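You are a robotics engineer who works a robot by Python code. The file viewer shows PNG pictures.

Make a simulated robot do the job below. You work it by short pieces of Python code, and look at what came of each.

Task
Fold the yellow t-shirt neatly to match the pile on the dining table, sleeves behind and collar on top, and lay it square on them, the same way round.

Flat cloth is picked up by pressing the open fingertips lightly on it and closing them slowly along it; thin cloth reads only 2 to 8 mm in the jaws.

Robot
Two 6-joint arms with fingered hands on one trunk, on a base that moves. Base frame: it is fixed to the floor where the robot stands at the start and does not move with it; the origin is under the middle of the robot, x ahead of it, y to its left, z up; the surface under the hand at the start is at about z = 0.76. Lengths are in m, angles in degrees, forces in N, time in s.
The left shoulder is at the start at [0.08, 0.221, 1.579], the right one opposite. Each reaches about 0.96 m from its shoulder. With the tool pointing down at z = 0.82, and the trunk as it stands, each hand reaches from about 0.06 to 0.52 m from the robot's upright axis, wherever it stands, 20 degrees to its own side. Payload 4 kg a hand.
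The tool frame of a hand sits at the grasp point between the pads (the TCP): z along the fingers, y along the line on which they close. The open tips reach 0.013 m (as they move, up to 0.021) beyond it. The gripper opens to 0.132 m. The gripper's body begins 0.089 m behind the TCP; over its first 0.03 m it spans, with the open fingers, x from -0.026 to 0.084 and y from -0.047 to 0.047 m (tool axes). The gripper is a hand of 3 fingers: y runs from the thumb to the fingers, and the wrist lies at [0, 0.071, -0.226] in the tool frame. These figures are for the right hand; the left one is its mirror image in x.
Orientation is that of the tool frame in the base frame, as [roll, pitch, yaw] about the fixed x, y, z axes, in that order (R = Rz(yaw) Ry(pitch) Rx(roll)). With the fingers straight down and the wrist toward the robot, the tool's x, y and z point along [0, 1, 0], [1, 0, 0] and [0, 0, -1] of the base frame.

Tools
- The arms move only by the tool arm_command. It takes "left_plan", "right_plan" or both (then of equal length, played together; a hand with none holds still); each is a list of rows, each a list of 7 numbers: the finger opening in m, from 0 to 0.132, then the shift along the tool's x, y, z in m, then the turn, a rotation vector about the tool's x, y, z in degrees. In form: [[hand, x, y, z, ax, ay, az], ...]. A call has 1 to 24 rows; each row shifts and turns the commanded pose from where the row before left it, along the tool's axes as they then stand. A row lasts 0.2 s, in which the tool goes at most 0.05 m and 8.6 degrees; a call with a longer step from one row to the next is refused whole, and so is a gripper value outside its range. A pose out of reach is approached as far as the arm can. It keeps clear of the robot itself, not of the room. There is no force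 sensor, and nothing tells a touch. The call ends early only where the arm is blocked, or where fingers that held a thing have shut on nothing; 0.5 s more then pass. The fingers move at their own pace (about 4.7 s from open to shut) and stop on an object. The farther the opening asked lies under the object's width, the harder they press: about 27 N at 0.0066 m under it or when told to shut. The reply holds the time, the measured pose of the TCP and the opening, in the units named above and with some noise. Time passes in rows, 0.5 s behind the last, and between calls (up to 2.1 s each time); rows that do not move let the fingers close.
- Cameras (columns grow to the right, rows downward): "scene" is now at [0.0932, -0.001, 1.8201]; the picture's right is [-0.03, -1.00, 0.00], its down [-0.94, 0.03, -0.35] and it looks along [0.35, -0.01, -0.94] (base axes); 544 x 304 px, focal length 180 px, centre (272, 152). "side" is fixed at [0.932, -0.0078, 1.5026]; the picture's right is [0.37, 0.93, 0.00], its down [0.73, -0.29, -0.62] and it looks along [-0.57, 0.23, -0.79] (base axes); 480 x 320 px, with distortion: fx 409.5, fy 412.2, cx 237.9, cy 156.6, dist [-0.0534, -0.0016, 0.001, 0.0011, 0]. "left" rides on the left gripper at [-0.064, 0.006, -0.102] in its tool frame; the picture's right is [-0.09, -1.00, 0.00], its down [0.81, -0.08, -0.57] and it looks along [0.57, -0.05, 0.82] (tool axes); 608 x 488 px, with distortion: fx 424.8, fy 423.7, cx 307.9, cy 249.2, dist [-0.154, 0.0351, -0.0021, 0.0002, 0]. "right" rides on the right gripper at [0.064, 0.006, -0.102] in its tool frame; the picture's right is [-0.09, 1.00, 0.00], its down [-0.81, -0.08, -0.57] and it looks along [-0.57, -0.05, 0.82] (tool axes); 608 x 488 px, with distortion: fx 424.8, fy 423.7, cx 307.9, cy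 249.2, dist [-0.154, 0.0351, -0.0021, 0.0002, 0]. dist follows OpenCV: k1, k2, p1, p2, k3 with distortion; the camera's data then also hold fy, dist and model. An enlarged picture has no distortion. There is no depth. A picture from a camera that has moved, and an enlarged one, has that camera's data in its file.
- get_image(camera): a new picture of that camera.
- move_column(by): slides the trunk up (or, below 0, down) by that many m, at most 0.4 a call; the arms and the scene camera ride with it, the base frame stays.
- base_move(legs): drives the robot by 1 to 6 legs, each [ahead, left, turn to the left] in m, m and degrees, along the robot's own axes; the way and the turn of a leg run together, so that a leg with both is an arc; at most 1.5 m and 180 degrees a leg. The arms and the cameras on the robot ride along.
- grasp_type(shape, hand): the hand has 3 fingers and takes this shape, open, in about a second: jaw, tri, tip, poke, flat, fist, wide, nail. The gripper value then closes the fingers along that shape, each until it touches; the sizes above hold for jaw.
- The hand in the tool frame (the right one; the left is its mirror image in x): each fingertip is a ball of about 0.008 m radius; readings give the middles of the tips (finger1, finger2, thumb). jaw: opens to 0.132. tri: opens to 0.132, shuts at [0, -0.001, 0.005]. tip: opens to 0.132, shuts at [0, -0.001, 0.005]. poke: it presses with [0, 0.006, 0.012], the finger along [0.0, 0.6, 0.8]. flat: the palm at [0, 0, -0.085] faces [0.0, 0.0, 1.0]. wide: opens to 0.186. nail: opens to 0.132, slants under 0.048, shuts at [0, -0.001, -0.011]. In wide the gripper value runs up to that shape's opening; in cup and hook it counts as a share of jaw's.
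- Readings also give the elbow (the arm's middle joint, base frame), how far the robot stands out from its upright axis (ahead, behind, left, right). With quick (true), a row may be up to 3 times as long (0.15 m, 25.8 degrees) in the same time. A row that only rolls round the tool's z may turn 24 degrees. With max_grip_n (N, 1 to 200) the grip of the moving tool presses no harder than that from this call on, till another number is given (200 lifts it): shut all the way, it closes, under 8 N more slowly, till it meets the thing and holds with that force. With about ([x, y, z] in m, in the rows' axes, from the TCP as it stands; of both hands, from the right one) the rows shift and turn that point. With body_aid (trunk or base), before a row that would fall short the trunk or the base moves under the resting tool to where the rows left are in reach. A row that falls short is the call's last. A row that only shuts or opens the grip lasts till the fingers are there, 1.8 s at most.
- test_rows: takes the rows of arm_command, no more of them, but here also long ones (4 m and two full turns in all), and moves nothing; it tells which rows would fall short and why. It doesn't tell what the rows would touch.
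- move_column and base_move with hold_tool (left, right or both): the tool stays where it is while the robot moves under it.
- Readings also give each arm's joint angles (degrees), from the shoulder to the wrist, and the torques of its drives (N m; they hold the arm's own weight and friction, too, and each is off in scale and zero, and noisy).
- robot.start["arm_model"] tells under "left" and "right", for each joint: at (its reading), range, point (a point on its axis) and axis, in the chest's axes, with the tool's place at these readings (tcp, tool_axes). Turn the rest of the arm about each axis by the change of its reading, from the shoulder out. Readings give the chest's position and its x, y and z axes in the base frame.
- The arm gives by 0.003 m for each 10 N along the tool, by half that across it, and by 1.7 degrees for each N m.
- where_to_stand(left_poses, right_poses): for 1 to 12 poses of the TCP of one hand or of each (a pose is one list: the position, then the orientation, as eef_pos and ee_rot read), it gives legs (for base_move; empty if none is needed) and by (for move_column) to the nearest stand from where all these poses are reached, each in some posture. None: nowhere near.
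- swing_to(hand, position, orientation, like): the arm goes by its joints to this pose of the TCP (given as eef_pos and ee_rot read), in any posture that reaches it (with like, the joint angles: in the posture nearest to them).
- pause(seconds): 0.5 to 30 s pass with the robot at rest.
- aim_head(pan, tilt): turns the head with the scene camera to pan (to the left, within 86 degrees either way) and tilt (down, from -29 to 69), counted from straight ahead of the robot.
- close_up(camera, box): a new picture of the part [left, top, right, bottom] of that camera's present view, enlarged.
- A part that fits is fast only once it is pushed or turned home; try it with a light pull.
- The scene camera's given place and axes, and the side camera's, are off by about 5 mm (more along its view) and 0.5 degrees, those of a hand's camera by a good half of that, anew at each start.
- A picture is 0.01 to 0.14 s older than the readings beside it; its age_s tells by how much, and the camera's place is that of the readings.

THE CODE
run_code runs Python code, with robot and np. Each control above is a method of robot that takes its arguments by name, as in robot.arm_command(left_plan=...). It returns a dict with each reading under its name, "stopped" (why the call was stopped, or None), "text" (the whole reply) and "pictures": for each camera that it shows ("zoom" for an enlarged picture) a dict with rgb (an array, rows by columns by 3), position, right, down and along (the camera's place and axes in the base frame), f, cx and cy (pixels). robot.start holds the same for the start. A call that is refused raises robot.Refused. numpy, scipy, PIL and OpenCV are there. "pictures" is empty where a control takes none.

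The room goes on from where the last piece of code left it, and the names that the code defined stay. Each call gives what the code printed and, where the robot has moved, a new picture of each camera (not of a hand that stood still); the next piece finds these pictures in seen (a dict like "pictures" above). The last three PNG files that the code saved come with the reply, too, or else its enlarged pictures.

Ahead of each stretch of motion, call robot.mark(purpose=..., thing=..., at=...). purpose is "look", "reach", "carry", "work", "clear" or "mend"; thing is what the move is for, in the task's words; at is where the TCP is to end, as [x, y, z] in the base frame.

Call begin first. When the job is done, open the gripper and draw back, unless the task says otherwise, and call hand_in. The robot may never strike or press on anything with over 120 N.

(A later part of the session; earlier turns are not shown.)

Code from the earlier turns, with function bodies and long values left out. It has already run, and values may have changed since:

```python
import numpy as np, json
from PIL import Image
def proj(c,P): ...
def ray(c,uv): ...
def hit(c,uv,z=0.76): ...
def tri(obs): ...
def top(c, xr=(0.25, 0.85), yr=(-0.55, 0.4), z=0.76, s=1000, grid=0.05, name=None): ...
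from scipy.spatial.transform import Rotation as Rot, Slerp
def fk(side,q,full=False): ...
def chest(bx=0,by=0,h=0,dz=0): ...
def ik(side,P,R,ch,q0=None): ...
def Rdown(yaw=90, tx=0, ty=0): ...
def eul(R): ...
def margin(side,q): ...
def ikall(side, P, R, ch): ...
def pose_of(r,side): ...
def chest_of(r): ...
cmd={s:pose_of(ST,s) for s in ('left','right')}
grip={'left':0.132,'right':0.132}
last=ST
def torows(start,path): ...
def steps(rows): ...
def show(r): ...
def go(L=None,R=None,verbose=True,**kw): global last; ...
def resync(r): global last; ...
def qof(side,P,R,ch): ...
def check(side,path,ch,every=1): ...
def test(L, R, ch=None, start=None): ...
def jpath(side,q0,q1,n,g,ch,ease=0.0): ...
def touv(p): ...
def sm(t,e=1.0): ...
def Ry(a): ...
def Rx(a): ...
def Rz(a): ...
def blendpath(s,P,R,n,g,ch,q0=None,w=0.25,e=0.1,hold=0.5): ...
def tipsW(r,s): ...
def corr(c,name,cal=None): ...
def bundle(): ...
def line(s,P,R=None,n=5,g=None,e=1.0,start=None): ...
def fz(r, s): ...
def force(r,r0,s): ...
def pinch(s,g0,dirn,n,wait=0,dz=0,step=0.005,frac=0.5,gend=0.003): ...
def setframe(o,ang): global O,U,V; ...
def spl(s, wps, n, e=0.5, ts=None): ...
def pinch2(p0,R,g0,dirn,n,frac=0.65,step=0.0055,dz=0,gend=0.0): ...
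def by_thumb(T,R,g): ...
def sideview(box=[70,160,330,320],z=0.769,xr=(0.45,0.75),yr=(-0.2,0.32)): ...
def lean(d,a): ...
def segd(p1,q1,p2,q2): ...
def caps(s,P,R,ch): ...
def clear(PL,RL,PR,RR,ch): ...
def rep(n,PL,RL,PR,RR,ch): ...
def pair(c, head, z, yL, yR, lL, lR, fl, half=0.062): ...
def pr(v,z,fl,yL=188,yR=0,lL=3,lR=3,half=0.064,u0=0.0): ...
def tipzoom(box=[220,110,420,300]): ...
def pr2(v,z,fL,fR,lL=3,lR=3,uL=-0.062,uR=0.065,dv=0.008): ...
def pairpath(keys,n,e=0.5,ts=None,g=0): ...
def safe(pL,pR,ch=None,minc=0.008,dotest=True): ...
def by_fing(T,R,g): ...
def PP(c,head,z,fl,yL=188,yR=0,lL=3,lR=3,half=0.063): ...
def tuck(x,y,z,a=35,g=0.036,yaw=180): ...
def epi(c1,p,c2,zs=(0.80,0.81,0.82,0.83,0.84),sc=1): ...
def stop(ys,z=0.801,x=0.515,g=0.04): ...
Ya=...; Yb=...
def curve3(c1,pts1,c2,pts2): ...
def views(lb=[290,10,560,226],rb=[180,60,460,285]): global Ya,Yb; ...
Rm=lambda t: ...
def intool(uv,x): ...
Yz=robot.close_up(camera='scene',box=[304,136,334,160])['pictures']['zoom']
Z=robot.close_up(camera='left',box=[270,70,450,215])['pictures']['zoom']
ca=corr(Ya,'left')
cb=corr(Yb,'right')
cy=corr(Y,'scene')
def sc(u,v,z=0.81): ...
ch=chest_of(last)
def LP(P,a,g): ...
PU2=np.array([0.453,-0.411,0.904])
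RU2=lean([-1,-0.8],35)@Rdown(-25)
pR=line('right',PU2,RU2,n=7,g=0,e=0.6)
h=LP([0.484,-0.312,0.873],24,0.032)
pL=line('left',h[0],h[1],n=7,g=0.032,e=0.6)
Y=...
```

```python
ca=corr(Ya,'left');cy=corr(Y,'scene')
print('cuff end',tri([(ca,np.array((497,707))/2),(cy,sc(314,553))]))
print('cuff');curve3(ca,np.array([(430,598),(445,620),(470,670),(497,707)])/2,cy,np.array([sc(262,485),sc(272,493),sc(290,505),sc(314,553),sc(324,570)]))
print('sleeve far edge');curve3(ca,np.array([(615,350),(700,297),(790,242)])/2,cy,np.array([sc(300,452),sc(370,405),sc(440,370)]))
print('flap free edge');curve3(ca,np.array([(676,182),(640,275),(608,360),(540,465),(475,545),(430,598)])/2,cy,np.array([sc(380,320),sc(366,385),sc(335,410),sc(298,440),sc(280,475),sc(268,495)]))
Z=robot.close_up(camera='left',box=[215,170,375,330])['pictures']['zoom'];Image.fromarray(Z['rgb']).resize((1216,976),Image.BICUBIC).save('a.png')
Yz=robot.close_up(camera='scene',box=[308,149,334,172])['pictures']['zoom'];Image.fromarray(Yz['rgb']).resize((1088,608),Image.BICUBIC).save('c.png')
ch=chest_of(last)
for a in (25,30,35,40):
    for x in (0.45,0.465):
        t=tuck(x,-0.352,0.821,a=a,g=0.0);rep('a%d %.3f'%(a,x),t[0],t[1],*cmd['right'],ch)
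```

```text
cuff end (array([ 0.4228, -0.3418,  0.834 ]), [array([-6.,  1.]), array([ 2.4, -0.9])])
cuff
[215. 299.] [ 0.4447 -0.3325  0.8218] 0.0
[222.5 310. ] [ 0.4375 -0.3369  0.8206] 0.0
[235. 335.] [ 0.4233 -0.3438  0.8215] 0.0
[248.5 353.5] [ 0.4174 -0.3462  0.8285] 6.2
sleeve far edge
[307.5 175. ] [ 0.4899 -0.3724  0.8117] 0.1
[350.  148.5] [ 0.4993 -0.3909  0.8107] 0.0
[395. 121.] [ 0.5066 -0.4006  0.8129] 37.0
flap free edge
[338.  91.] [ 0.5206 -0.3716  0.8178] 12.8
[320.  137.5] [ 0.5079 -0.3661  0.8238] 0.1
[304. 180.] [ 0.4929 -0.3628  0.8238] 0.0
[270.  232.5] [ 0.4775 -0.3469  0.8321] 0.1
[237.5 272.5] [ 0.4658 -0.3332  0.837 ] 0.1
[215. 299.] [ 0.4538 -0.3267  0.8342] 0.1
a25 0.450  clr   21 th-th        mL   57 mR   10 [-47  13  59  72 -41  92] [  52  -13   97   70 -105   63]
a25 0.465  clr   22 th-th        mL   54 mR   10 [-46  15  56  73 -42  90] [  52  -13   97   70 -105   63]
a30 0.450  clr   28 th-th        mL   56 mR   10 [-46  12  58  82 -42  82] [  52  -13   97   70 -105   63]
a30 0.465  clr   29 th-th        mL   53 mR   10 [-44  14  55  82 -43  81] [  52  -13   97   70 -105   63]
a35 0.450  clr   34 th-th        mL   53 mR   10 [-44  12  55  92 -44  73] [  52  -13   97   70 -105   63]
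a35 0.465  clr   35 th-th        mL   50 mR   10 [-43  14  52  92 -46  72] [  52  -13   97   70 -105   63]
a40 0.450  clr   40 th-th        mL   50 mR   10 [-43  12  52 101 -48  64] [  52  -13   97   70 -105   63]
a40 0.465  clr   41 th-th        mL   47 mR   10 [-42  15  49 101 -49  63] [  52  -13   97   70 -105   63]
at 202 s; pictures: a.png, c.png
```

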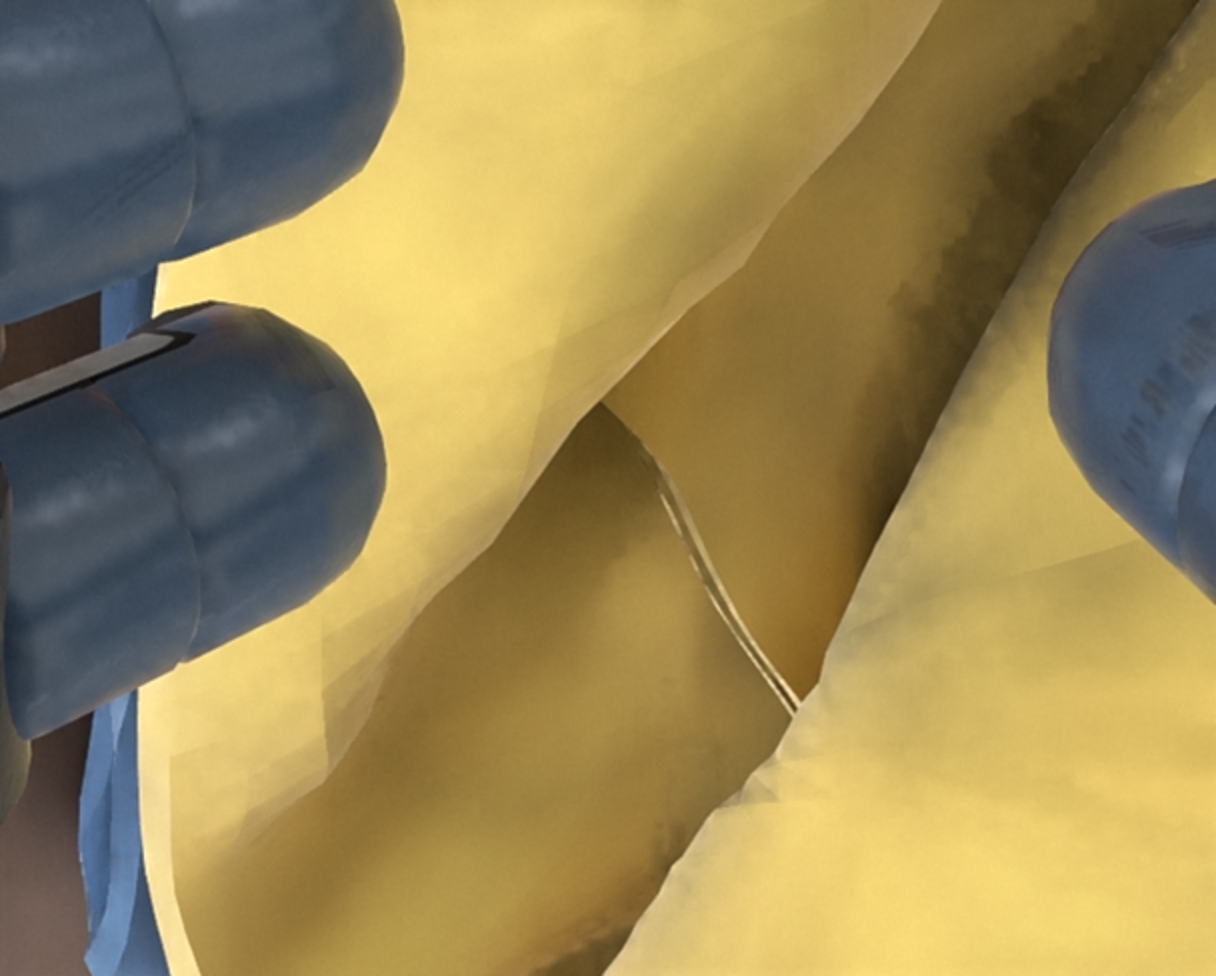

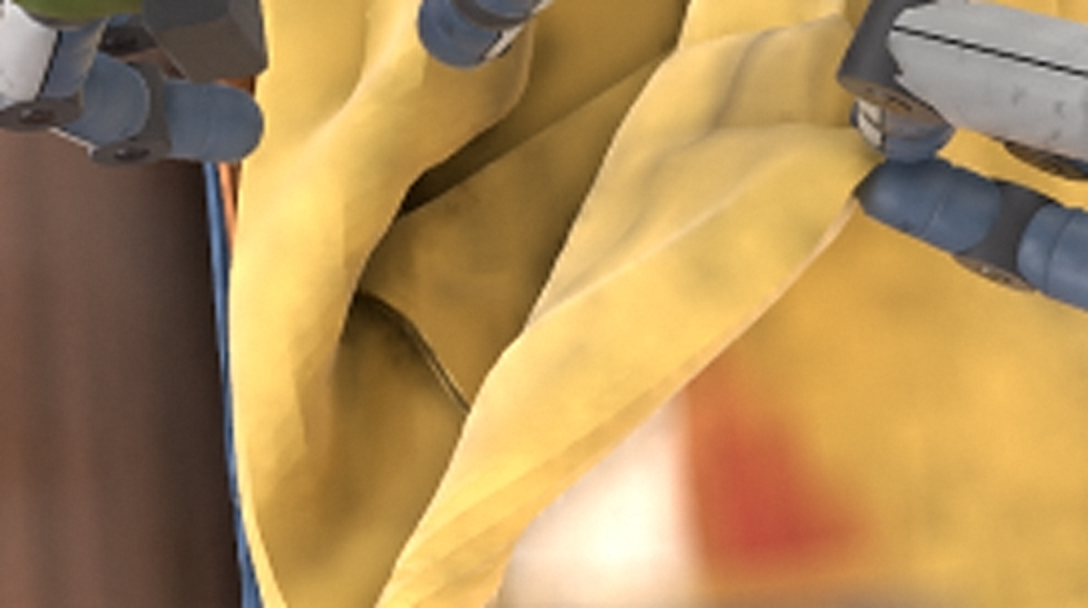

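```python
X=0.469
ws=[tuck(X+0.006,-0.289,0.842,a=27,g=0.027),tuck(X,-0.303,0.829,a=30,g=0.022),tuck(X,-0.322,0.826,a=30,g=0.02),tuck(X,-0.342,0.826,a=30,g=0.02)]
pL=spl('left',ws,n=10,e=0.3,ts=[0.25,0.5,0.75,1])
pR=[(cmd['right'][0],cmd['right'][1],0)]*len(pL)
if safe(pL,pR):
    r0=last
    robot.mark(purpose='mend',thing="yellow t-shirt's lower flap",at=[float(v) for v in pL[-1][0]])
    r=go(pL,None);print(np.round(tipsW(r,'left'),4),force(r,r0,'left'))
    views(lb=[40,0,560,416],rb=[0,0,480,385])
    Y=robot.close_up(camera='scene',box=[292,130,358,188])['pictures']['zoom']; top(corr(Y,'scene'),xr=(0.3,0.65),yr=(-0.55,-0.22),z=0.81,s=2500,grid=0.025,name='c.png')
```

```text
min clr 26 th-th 9 margins 55.6 9.7 (np.float64(0.0088), np.float64(1.37)) (np.float64(0.0), np.float64(0.0))
every row is in reach
t 204.0 stopped None base [0.0701, -0.0963, 0.3] chest [0.0767, -0.0997, 1.5054]
left [ 0.4699 -0.355   0.839 ] [-150.3, -0.2, -179.8] open 0.019 err mm [ 0.9  0.1 -0.3] deg [0.3 0.2 0.2]
   q [-44.4, 14.2, 0.0, 56.1, 81.1, -43.1, 82.6] tq [0.11, 14.87, -0.05, 5.73, 0.73, -0.43, -0.25] tips [[-0.0122, 0.0172, 0.0052], [0.0117, 0.0181, 0.0052], [0.0006, -0.0193, 0.004]]
right [ 0.4537 -0.4111  0.9035] [-148.1, -14.7, -29.4] open 0.0067 err mm [ 0.7 -0.1 -0.5] deg [-0.2  0.1 -0.2]
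   q [53.2, -13.1, 0.0, 96.3, 69.7, -105.5, 62.0] tq [-2.1, 3.66, 0.09, 7.81, 0.95, -0.17, -0.15] tips [[0.0127, 0.0067, 0.0036], [-0.0122, 0.0063, 0.003], [-0.0006, -0.003, -0.0017]]
[[ 0.482  -0.3426  0.8259]
 [ 0.4581 -0.3419  0.8256]
 [ 0.4694 -0.3737  0.8451]] [ 1.2 -1.1 -1.3]
at 206 s; pictures: scene, left, side, a.png, b.png, c.png
```

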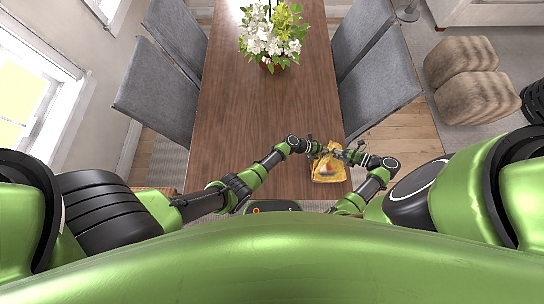

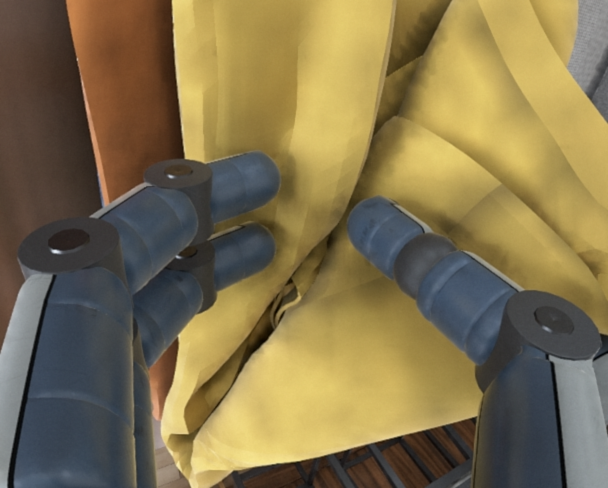

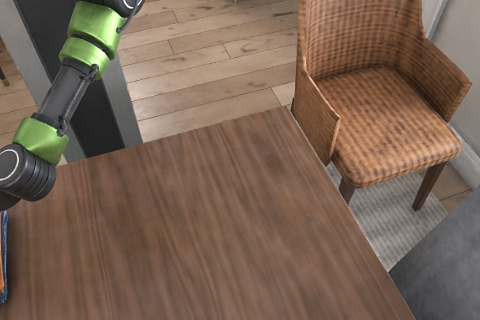

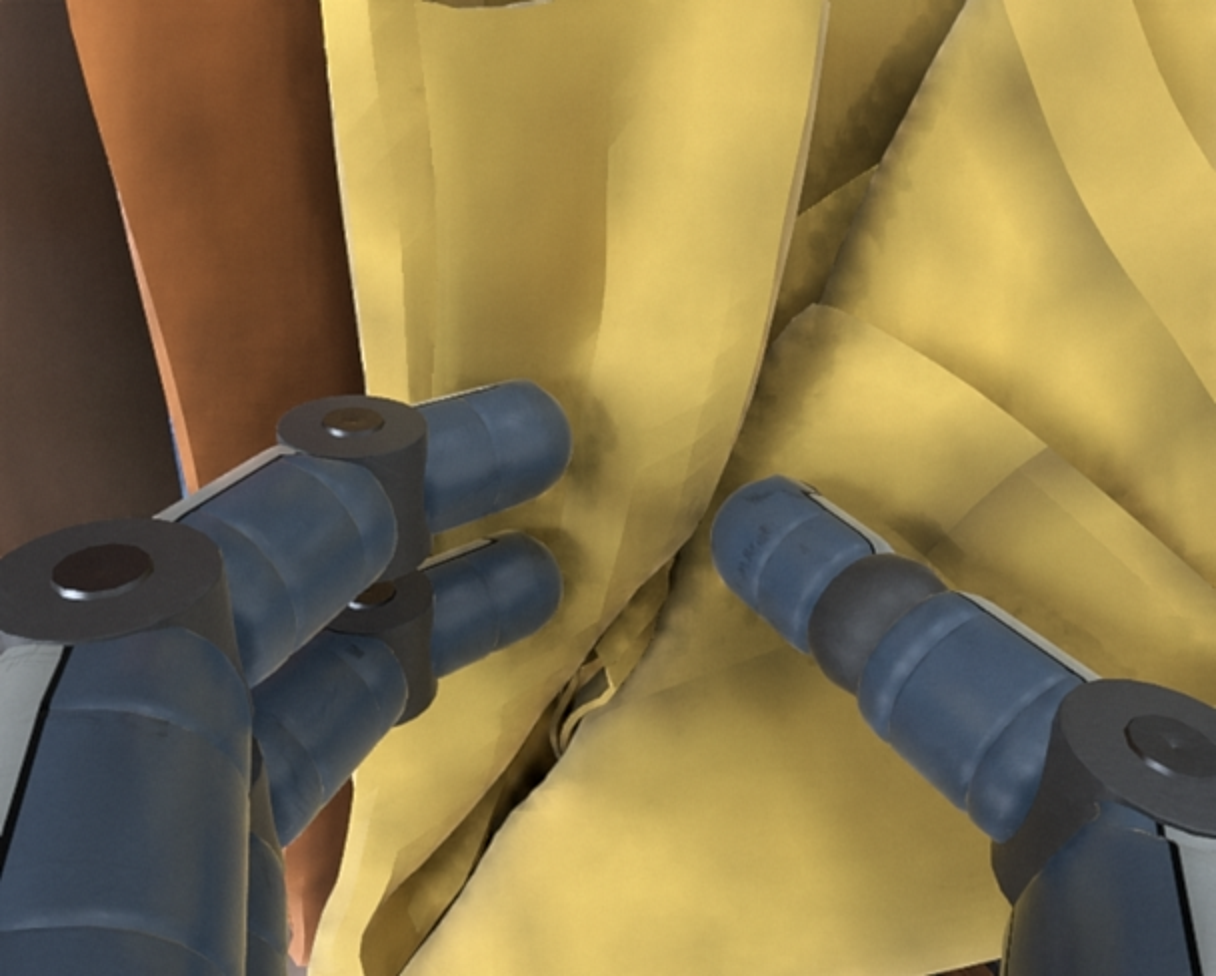

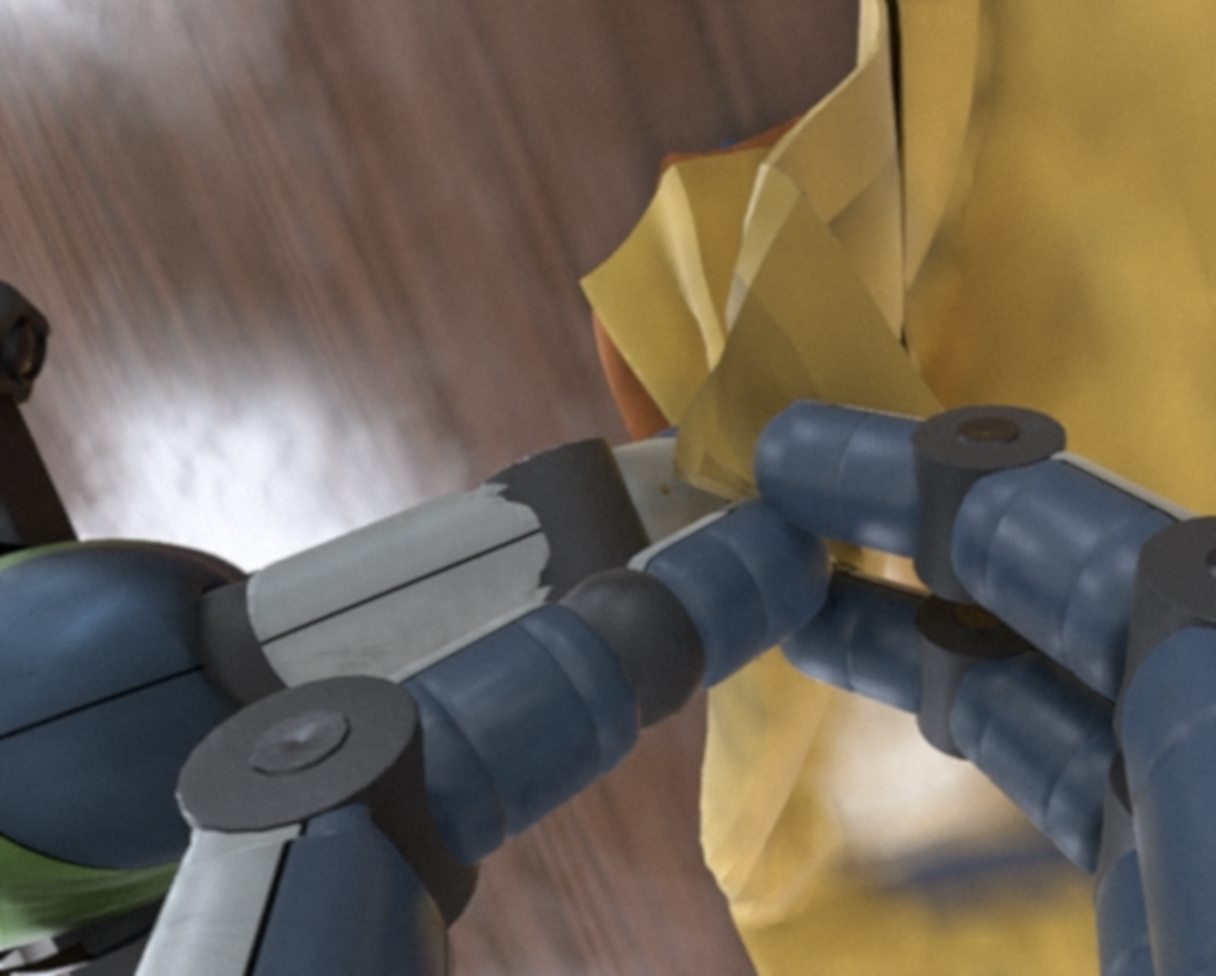

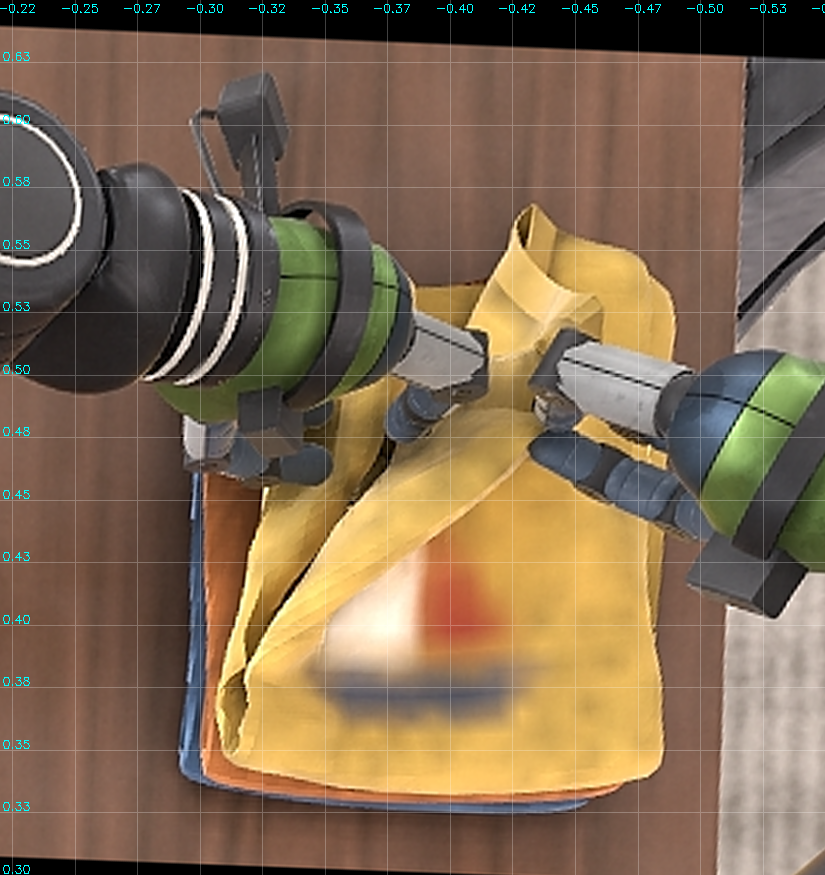

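```python
ws=[tuck(X,-0.326,0.826,a=30,g=0.02),tuck(X+0.002,-0.315,0.84,a=31,g=0.02),tuck(0.49,-0.262,0.856,a=36,g=0.02),tuck(0.508,-0.178,0.848,a=42,g=0.02)]
pL=spl('left',ws,n=14,e=0.3,ts=[0.22,0.38,0.65,1])
pR=[(cmd['right'][0],cmd['right'][1],0)]*len(pL)
if safe(pL,pR):
    robot.mark(purpose='mend',thing="yellow t-shirt's lower flap",at=[float(v) for v in pL[-1][0]])
    r=go(pL,None)
    views(lb=[300,0,608,247],rb=[0,0,480,385])
    Y=robot.close_up(camera='scene',box=[292,130,358,188])['pictures']['zoom']; top(corr(Y,'scene'),xr=(0.3,0.65),yr=(-0.55,-0.22),z=0.81,s=2500,grid=0.025,name='c.png')
```

```text
min clr 30 th-th 0 margins 43.0 9.7 (np.float64(0.0208), np.float64(1.52)) (np.float64(0.0), np.float64(0.0))
every row is in reach
t 213.0 stopped None base [0.0701, -0.0963, 0.3] chest [0.0767, -0.0987, 1.5054]
left [ 0.5092 -0.188   0.8635] [-138.0, -0.2, -180.0] open 0.0187 err mm [ 1.2  0.  -0.3] deg [-0.   0.2  0. ]
   q [-17.3, 3.6, 0.0, 67.1, 87.8, -71.6, 72.3] tq [-0.02, 11.32, -0.44, 5.14, 0.8, -0.76, -0.25] tips [[-0.0122, 0.0172, 0.0052], [0.0114, 0.0183, 0.0056], [0.0006, -0.0193, 0.004]]
right [ 0.4537 -0.4105  0.9037] [-148.1, -14.7, -29.4] open 0.0067 err mm [ 0.7  0.5 -0.3] deg [-0.2  0.1 -0.2]
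   q [53.2, -13.1, 0.0, 96.3, 69.7, -105.5, 62.0] tq [-2.08, 3.54, -0.12, 7.73, 0.91, -0.18, -0.16] tips [[0.0127, 0.0067, 0.0036], [-0.0122, 0.0063, 0.003], [-0.0006, -0.003, -0.0017]]
at 213 s; pictures: scene, left, side, a.png, b.png, c.png
```

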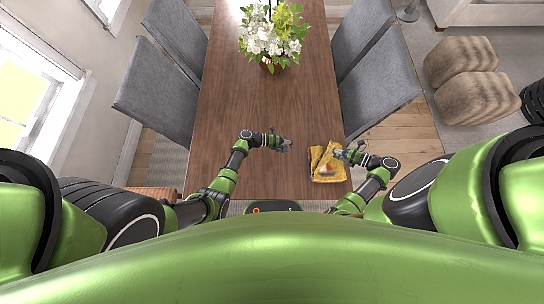

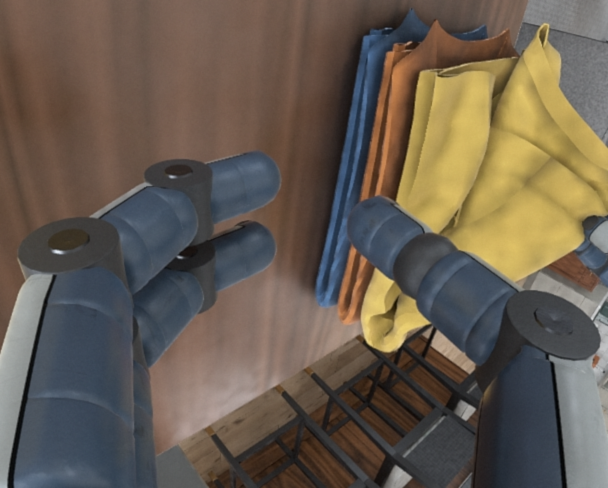

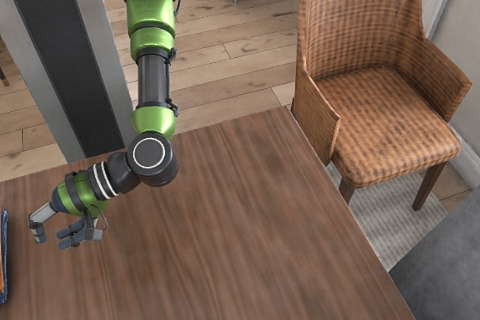

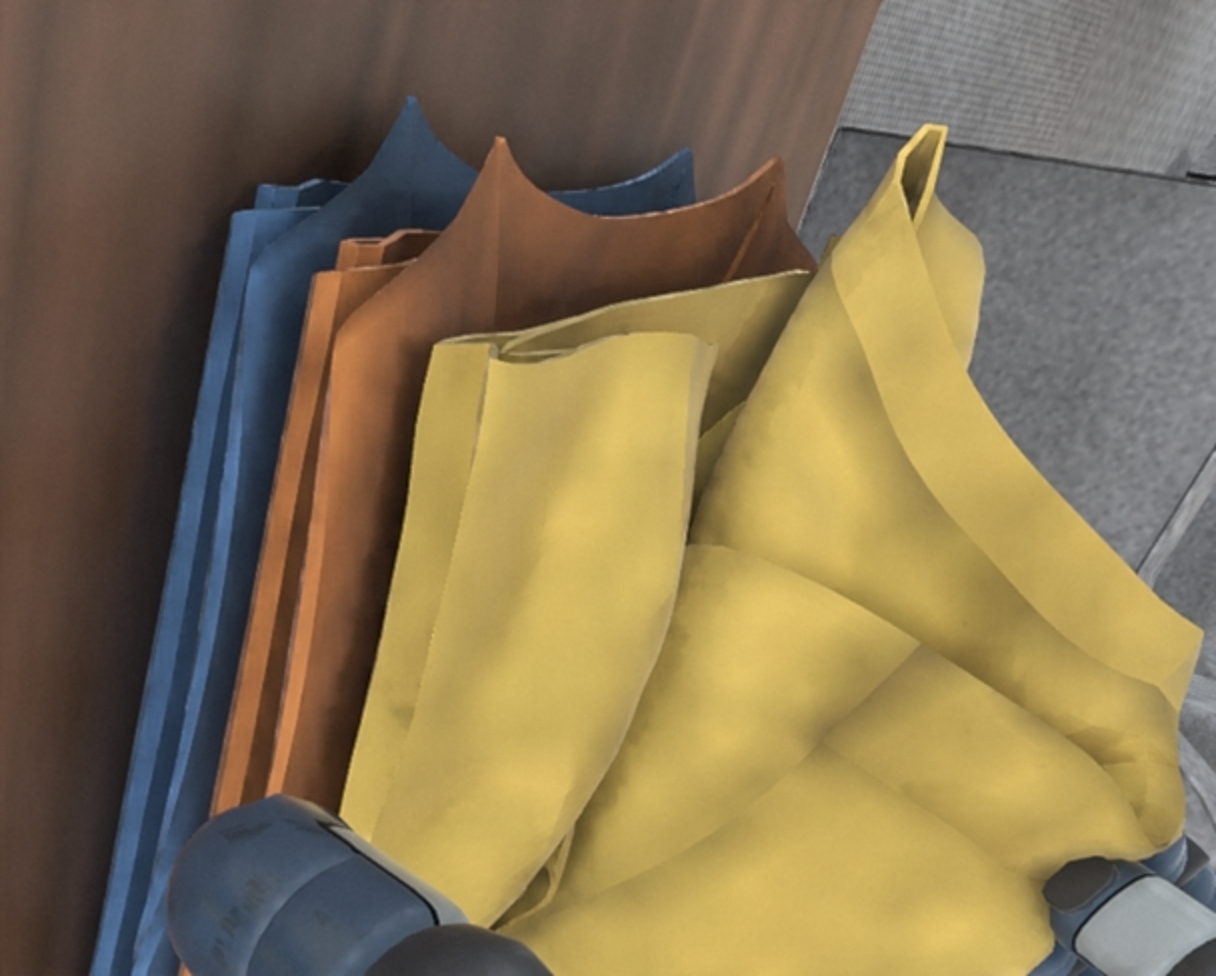

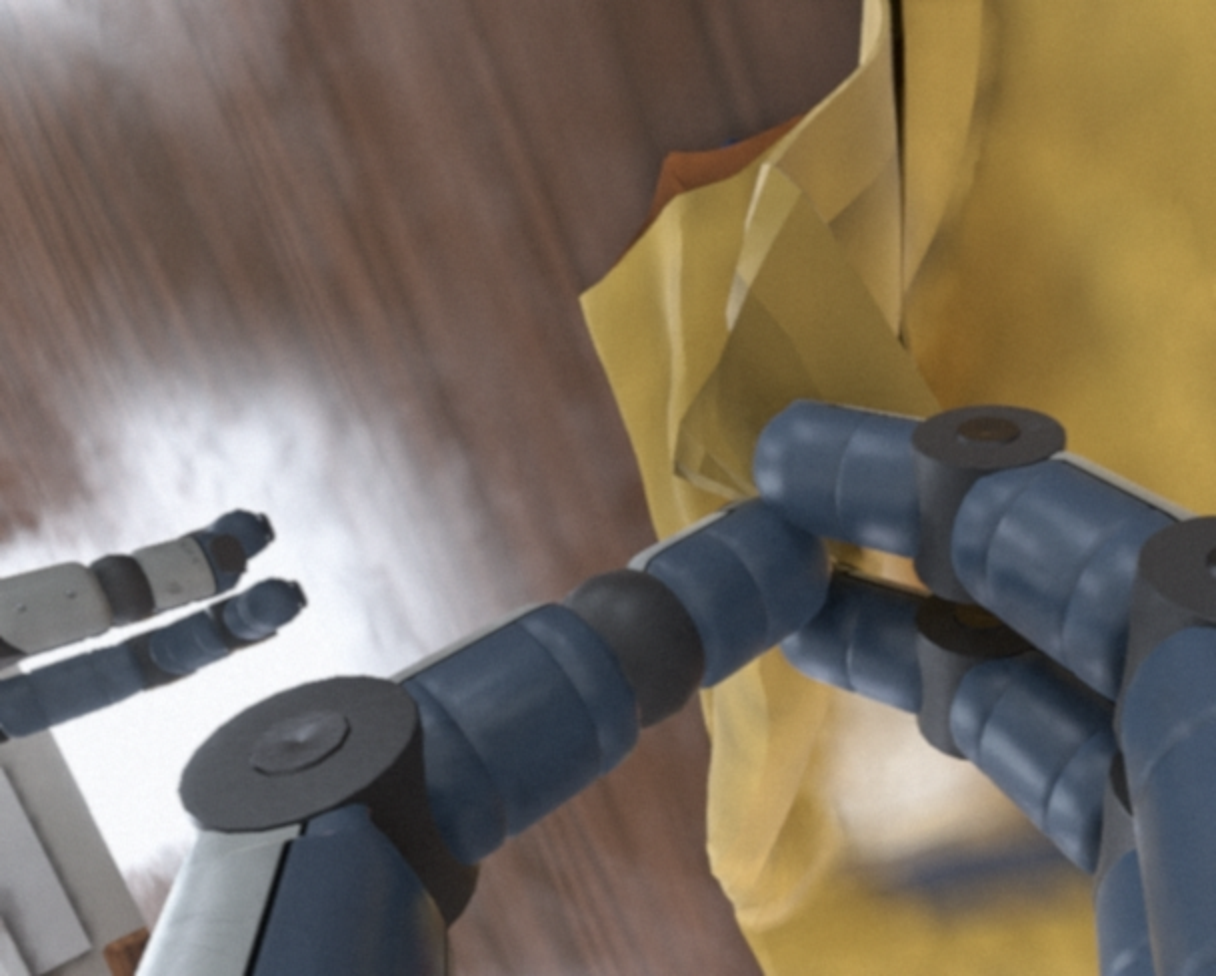

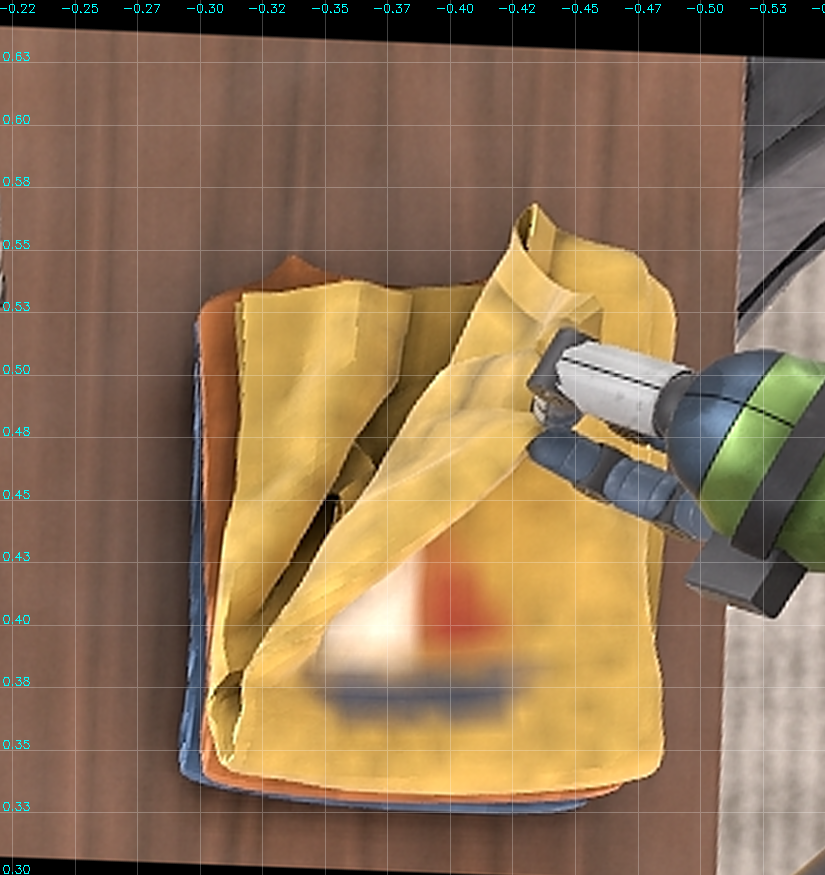

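```python
C=np.array([0.335,-0.307,0.815]);th=np.radians(29);av=np.array([np.cos(th),-np.sin(th),0]);nv=np.array([np.sin(th),np.cos(th),0])
arc=lambda ph,rr=0.097: C+0.151*av+rr*(np.cos(np.radians(ph))*nv+np.sin(np.radians(ph))*np.array([0,0,1]))
RE=lean([0,1],22)@Rdown(0)
sl=Slerp([0,1],Rot.from_matrix([cmd['right'][1],RE]));Rm=lambda t: sl(t).as_matrix()
ws=[(arc(88),Rm(0.25),0),(arc(66),Rm(0.52),0),(arc(44),Rm(0.8),0),(arc(22,0.095),RE,0)]
print([np.round(w[0],3) for w in ws])
pR=spl('right',ws,n=15,e=0.4)
pL=[(cmd['left'][0],cmd['left'][1],grip['left'])]*len(pR)
if safe(pL,pR):
    robot.mark(purpose='mend',thing="yellow t-shirt's top half",at=[float(v) for v in pR[-1][0]])
    r=go(None,pR)
    views(lb=[300,0,608,247],rb=[100,0,608,408])
    Y=robot.close_up(camera='scene',box=[292,130,358,188])['pictures']['zoom']; top(corr(Y,'scene'),xr=(0.3,0.65),yr=(-0.55,-0.22),z=0.82,s=2500,grid=0.025,name='c.png')
```

```text
[array([ 0.469, -0.377,  0.912]), array([ 0.486, -0.346,  0.904]), array([ 0.501, -0.319,  0.882]), array([ 0.51 , -0.303,  0.851])]
min clr 23 th-th 14 margins 43.1 11.1 (np.float64(0.0), np.float64(0.0)) (np.float64(0.0121), np.float64(5.26))
every row is in reach
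t 216.5 stopped None base [0.0701, -0.0963, 0.3] chest [0.0774, -0.0984, 1.5054]
left [ 0.509  -0.1873  0.8635] [-138.1, -0.2, 180.0] open 0.0187 err mm [ 1.   0.7 -0.3] deg [ 0.1  0.2 -0. ]
   q [-17.3, 3.4, 0.0, 67.4, 87.7, -71.6, 72.5] tq [-0.98, 11.32, 0.63, 5.55, 0.9, -0.69, -0.25] tips [[-0.0122, 0.0172, 0.0052], [0.0114, 0.0183, 0.0056], [0.0006, -0.0193, 0.004]]
right [ 0.5108 -0.3032  0.8505] [157.9, 0.0, 0.0] open 0.0065 err mm [ 1.  -0.  -0.1] deg [-0.1 -0.  -0. ]
   q [-5.1, -3.9, 0.0, 93.3, 17.8, -87.6, 95.1] tq [-2.42, 7.3, 0.05, 8.16, 0.29, -0.05, -0.08] tips [[0.0121, 0.0046, 0.0022], [-0.0122, 0.0063, 0.003], [-0.0006, -0.003, -0.0017]]
at 217 s; pictures: scene, right, side, a.png, b.png, c.png
```

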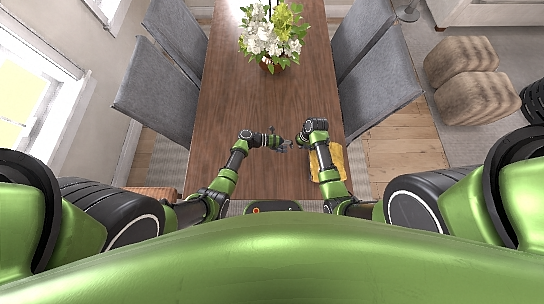

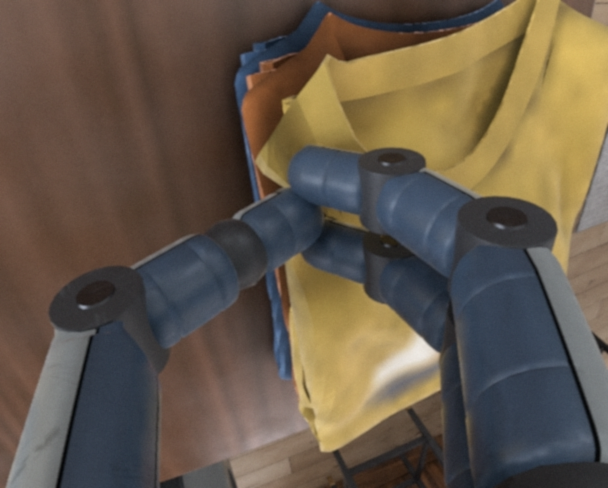

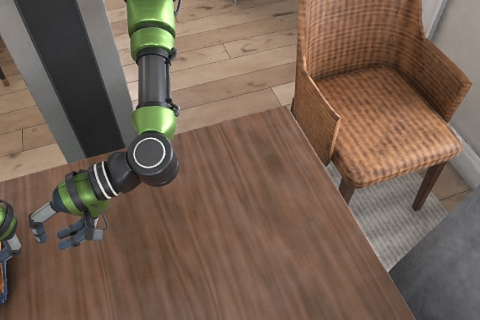

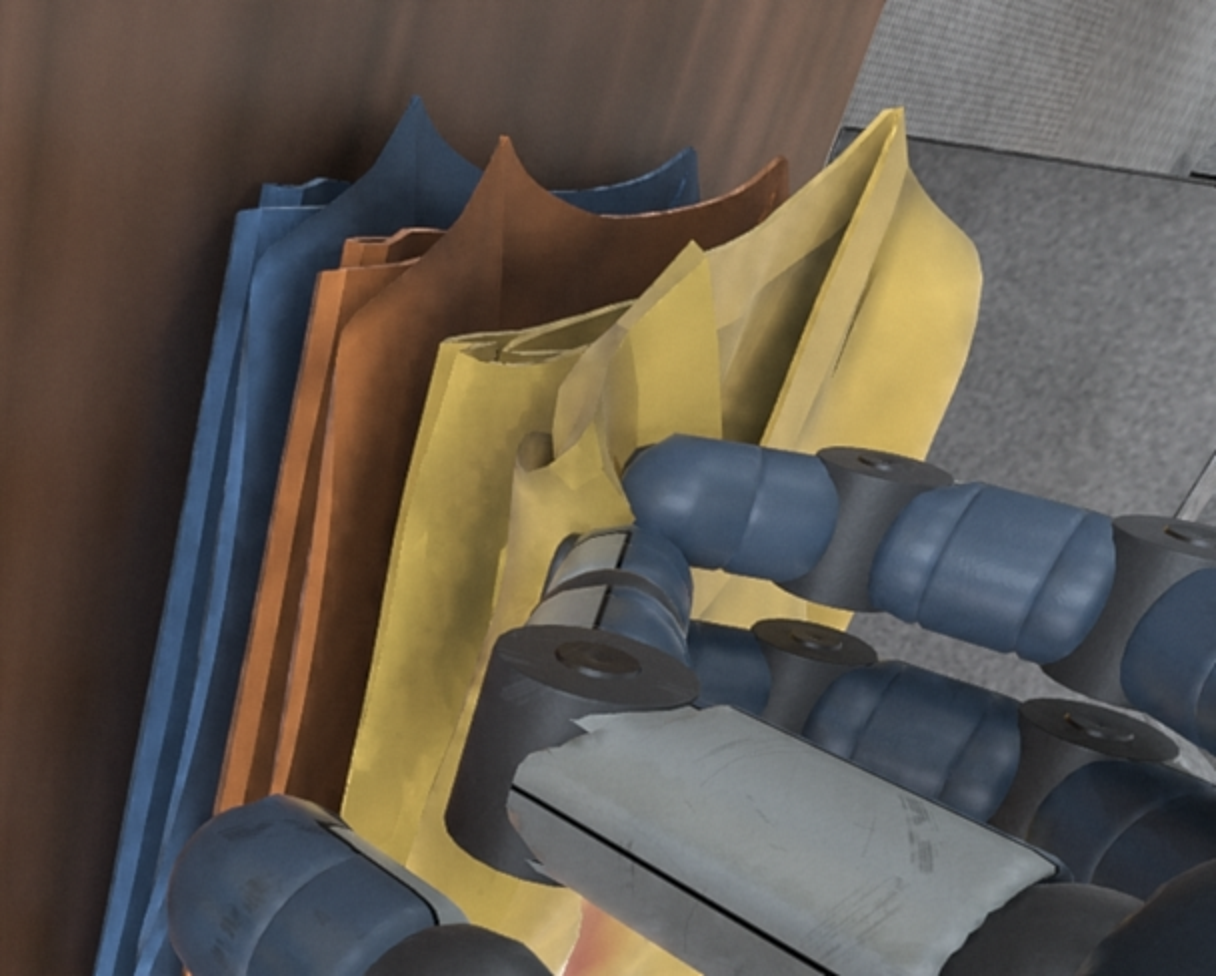

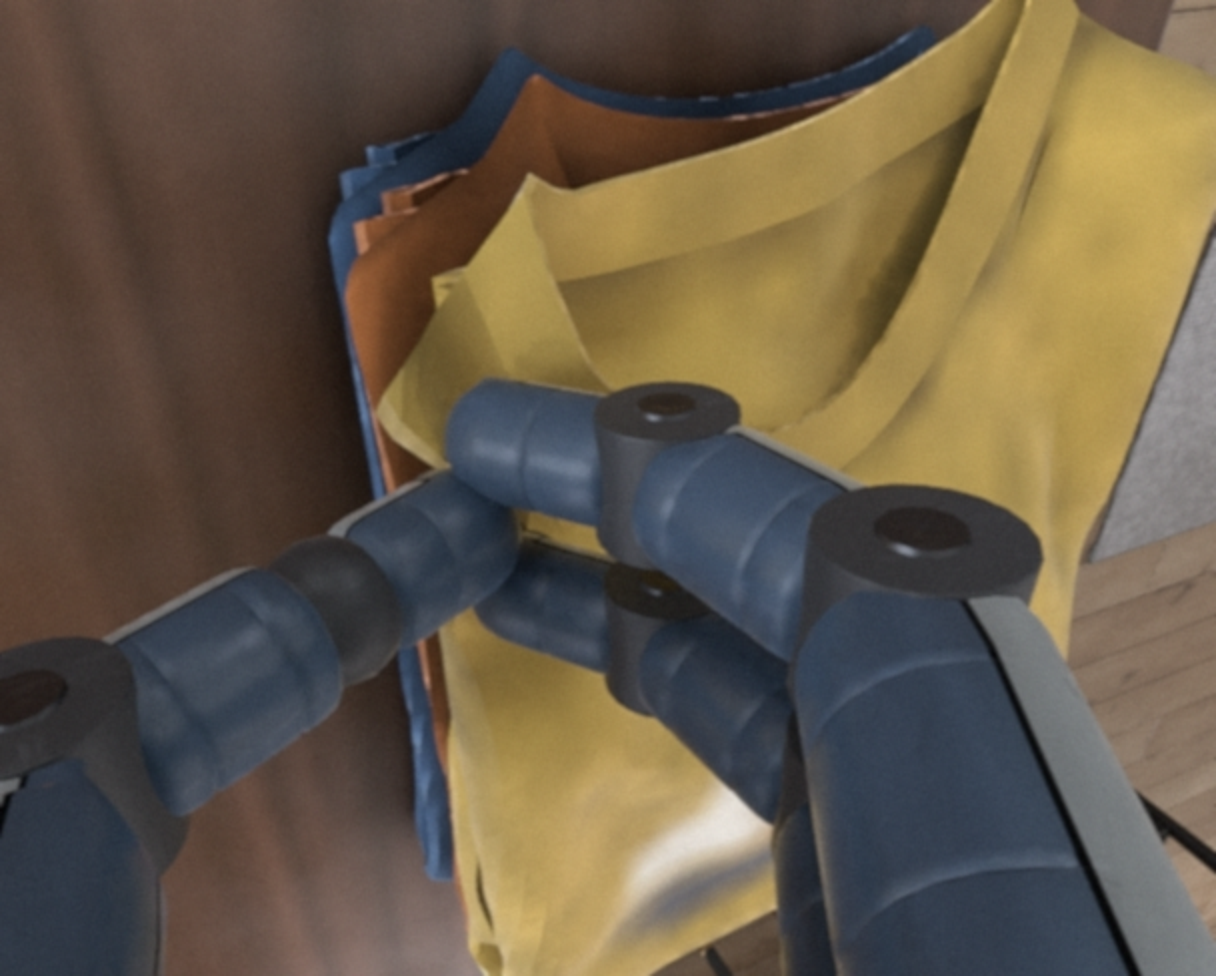

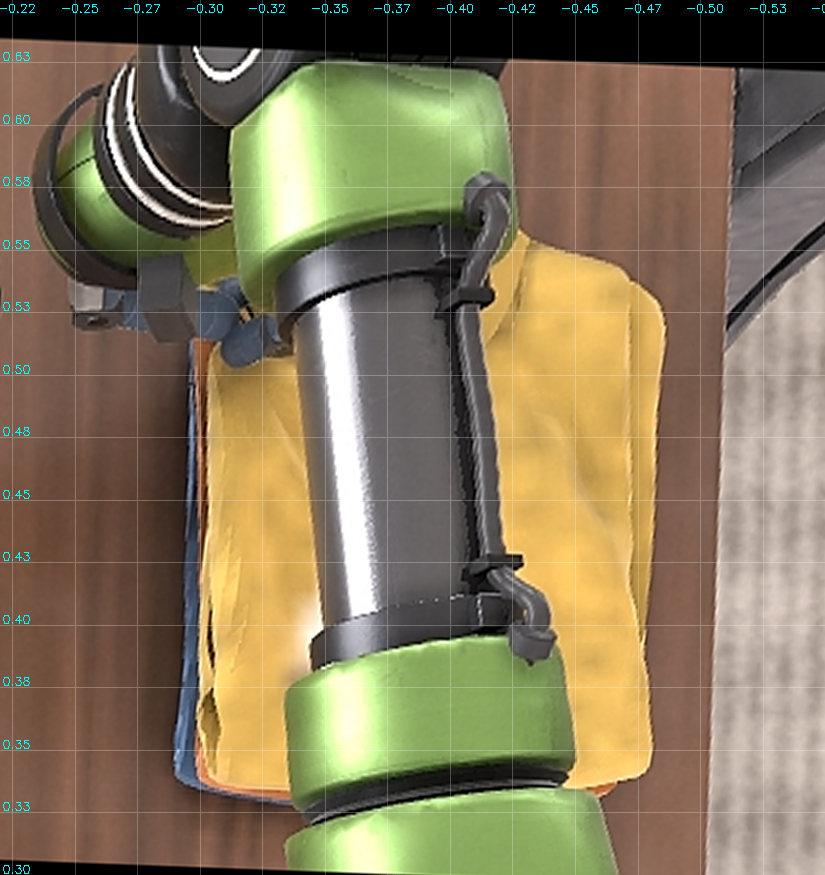

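```python
P1=np.array([0.512,-0.301,0.833])
pR=line('right',P1,RE,n=3,g=0,e=0.6)
pR+=[(P1+[0,0.002,0],RE,0.008),(P1+[0,0.005,-0.001],RE,0.014),(P1+[0,0.008,-0.002],RE,0.02),(P1+[0,0.011,-0.002],RE,0.022),(P1+[0,0.012,-0.002],RE,0.022)]
pR+=line('right',[0.512,-0.291,0.866],RE,n=4,g=0.022,e=0.6,start=pR[-1])
pL=[(cmd['left'][0],cmd['left'][1],grip['left'])]*len(pR)
if safe(pL,pR,minc=0.005):
    robot.mark(purpose='clear',thing="yellow t-shirt's top half",at=[float(v) for v in pR[-1][0]])
    r=go(None,pR)
    views(lb=[300,0,608,247],rb=[100,0,608,408])
    Y=robot.close_up(camera='scene',box=[292,130,358,188])['pictures']['zoom']; top(corr(Y,'scene'),xr=(0.3,0.65),yr=(-0.55,-0.22),z=0.82,s=2500,grid=0.025,name='c.png')
```

```text
min clr 1 th-palm 7 margins 43.1 24.3 (np.float64(0.0), np.float64(0.0)) (np.float64(0.0107), np.float64(0.0))
every row is in reach
at 217 s; pictures: scene, side
```

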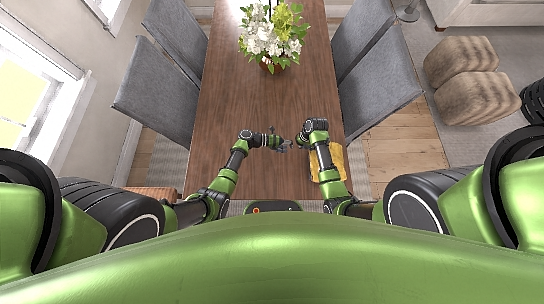

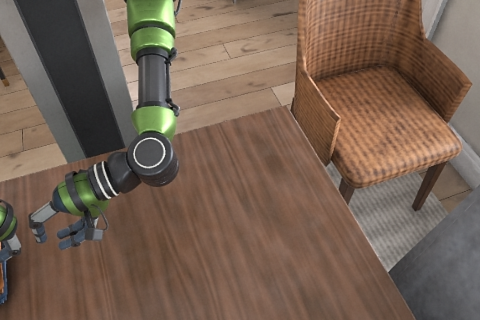

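```python
PL2=cmd['left'][0]+[0,0.035,0.005]
pL=line('left',PL2,None,n=5,g=0.02,e=0.6);pL+=[pL[-1]]*(len(pR)-5)
if safe(pL,pR):
    robot.mark(purpose='clear',thing="yellow t-shirt's top half",at=[float(v) for v in pR[-1][0]])
    r=go(pL,pR)
    views(lb=[330,0,608,223],rb=[100,0,608,408])
    Y=robot.close_up(camera='scene',box=[292,130,358,188])['pictures']['zoom']; top(corr(Y,'scene'),xr=(0.3,0.65),yr=(-0.55,-0.22),z=0.82,s=2500,grid=0.025,name='c.png')
```

```text
min clr 24 th-palm 0 margins 38.0 24.3 (np.float64(0.0091), np.float64(0.0)) (np.float64(0.0107), np.float64(0.0))
every row is in reach
t 219.3 stopped None base [0.0701, -0.0963, 0.3] chest [0.0771, -0.0983, 1.5054]
left [ 0.5089 -0.1523  0.8682] [-138.1, -0.2, 180.0] open 0.0187 err mm [ 0.9  0.7 -0.6] deg [ 0.1  0.2 -0. ]
   q [-12.0, 1.7, 0.0, 70.3, 85.8, -76.7, 73.4] tq [-0.64, 10.19, 0.06, 6.05, 0.89, -0.66, -0.27] tips [[-0.0122, 0.0172, 0.0052], [0.0114, 0.0183, 0.0056], [0.0006, -0.0193, 0.004]]
right [ 0.5123 -0.2911  0.8649] [158.0, 0.0, 0.0] open 0.0211 err mm [ 0.3 -0.1 -1.1] deg [-0.  0.  0.]
   q [-7.0, -3.7, 0.0, 95.4, 17.8, -89.3, 97.6] tq [-1.85, 7.17, -0.05, 8.29, 0.13, -0.07, -0.07] tips [[0.0122, 0.0192, 0.0054], [-0.0123, 0.0192, 0.0044], [-0.0009, -0.0205, 0.0041]]
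at 219 s; pictures: scene, right, left, side, a.png, b.png, c.png
```

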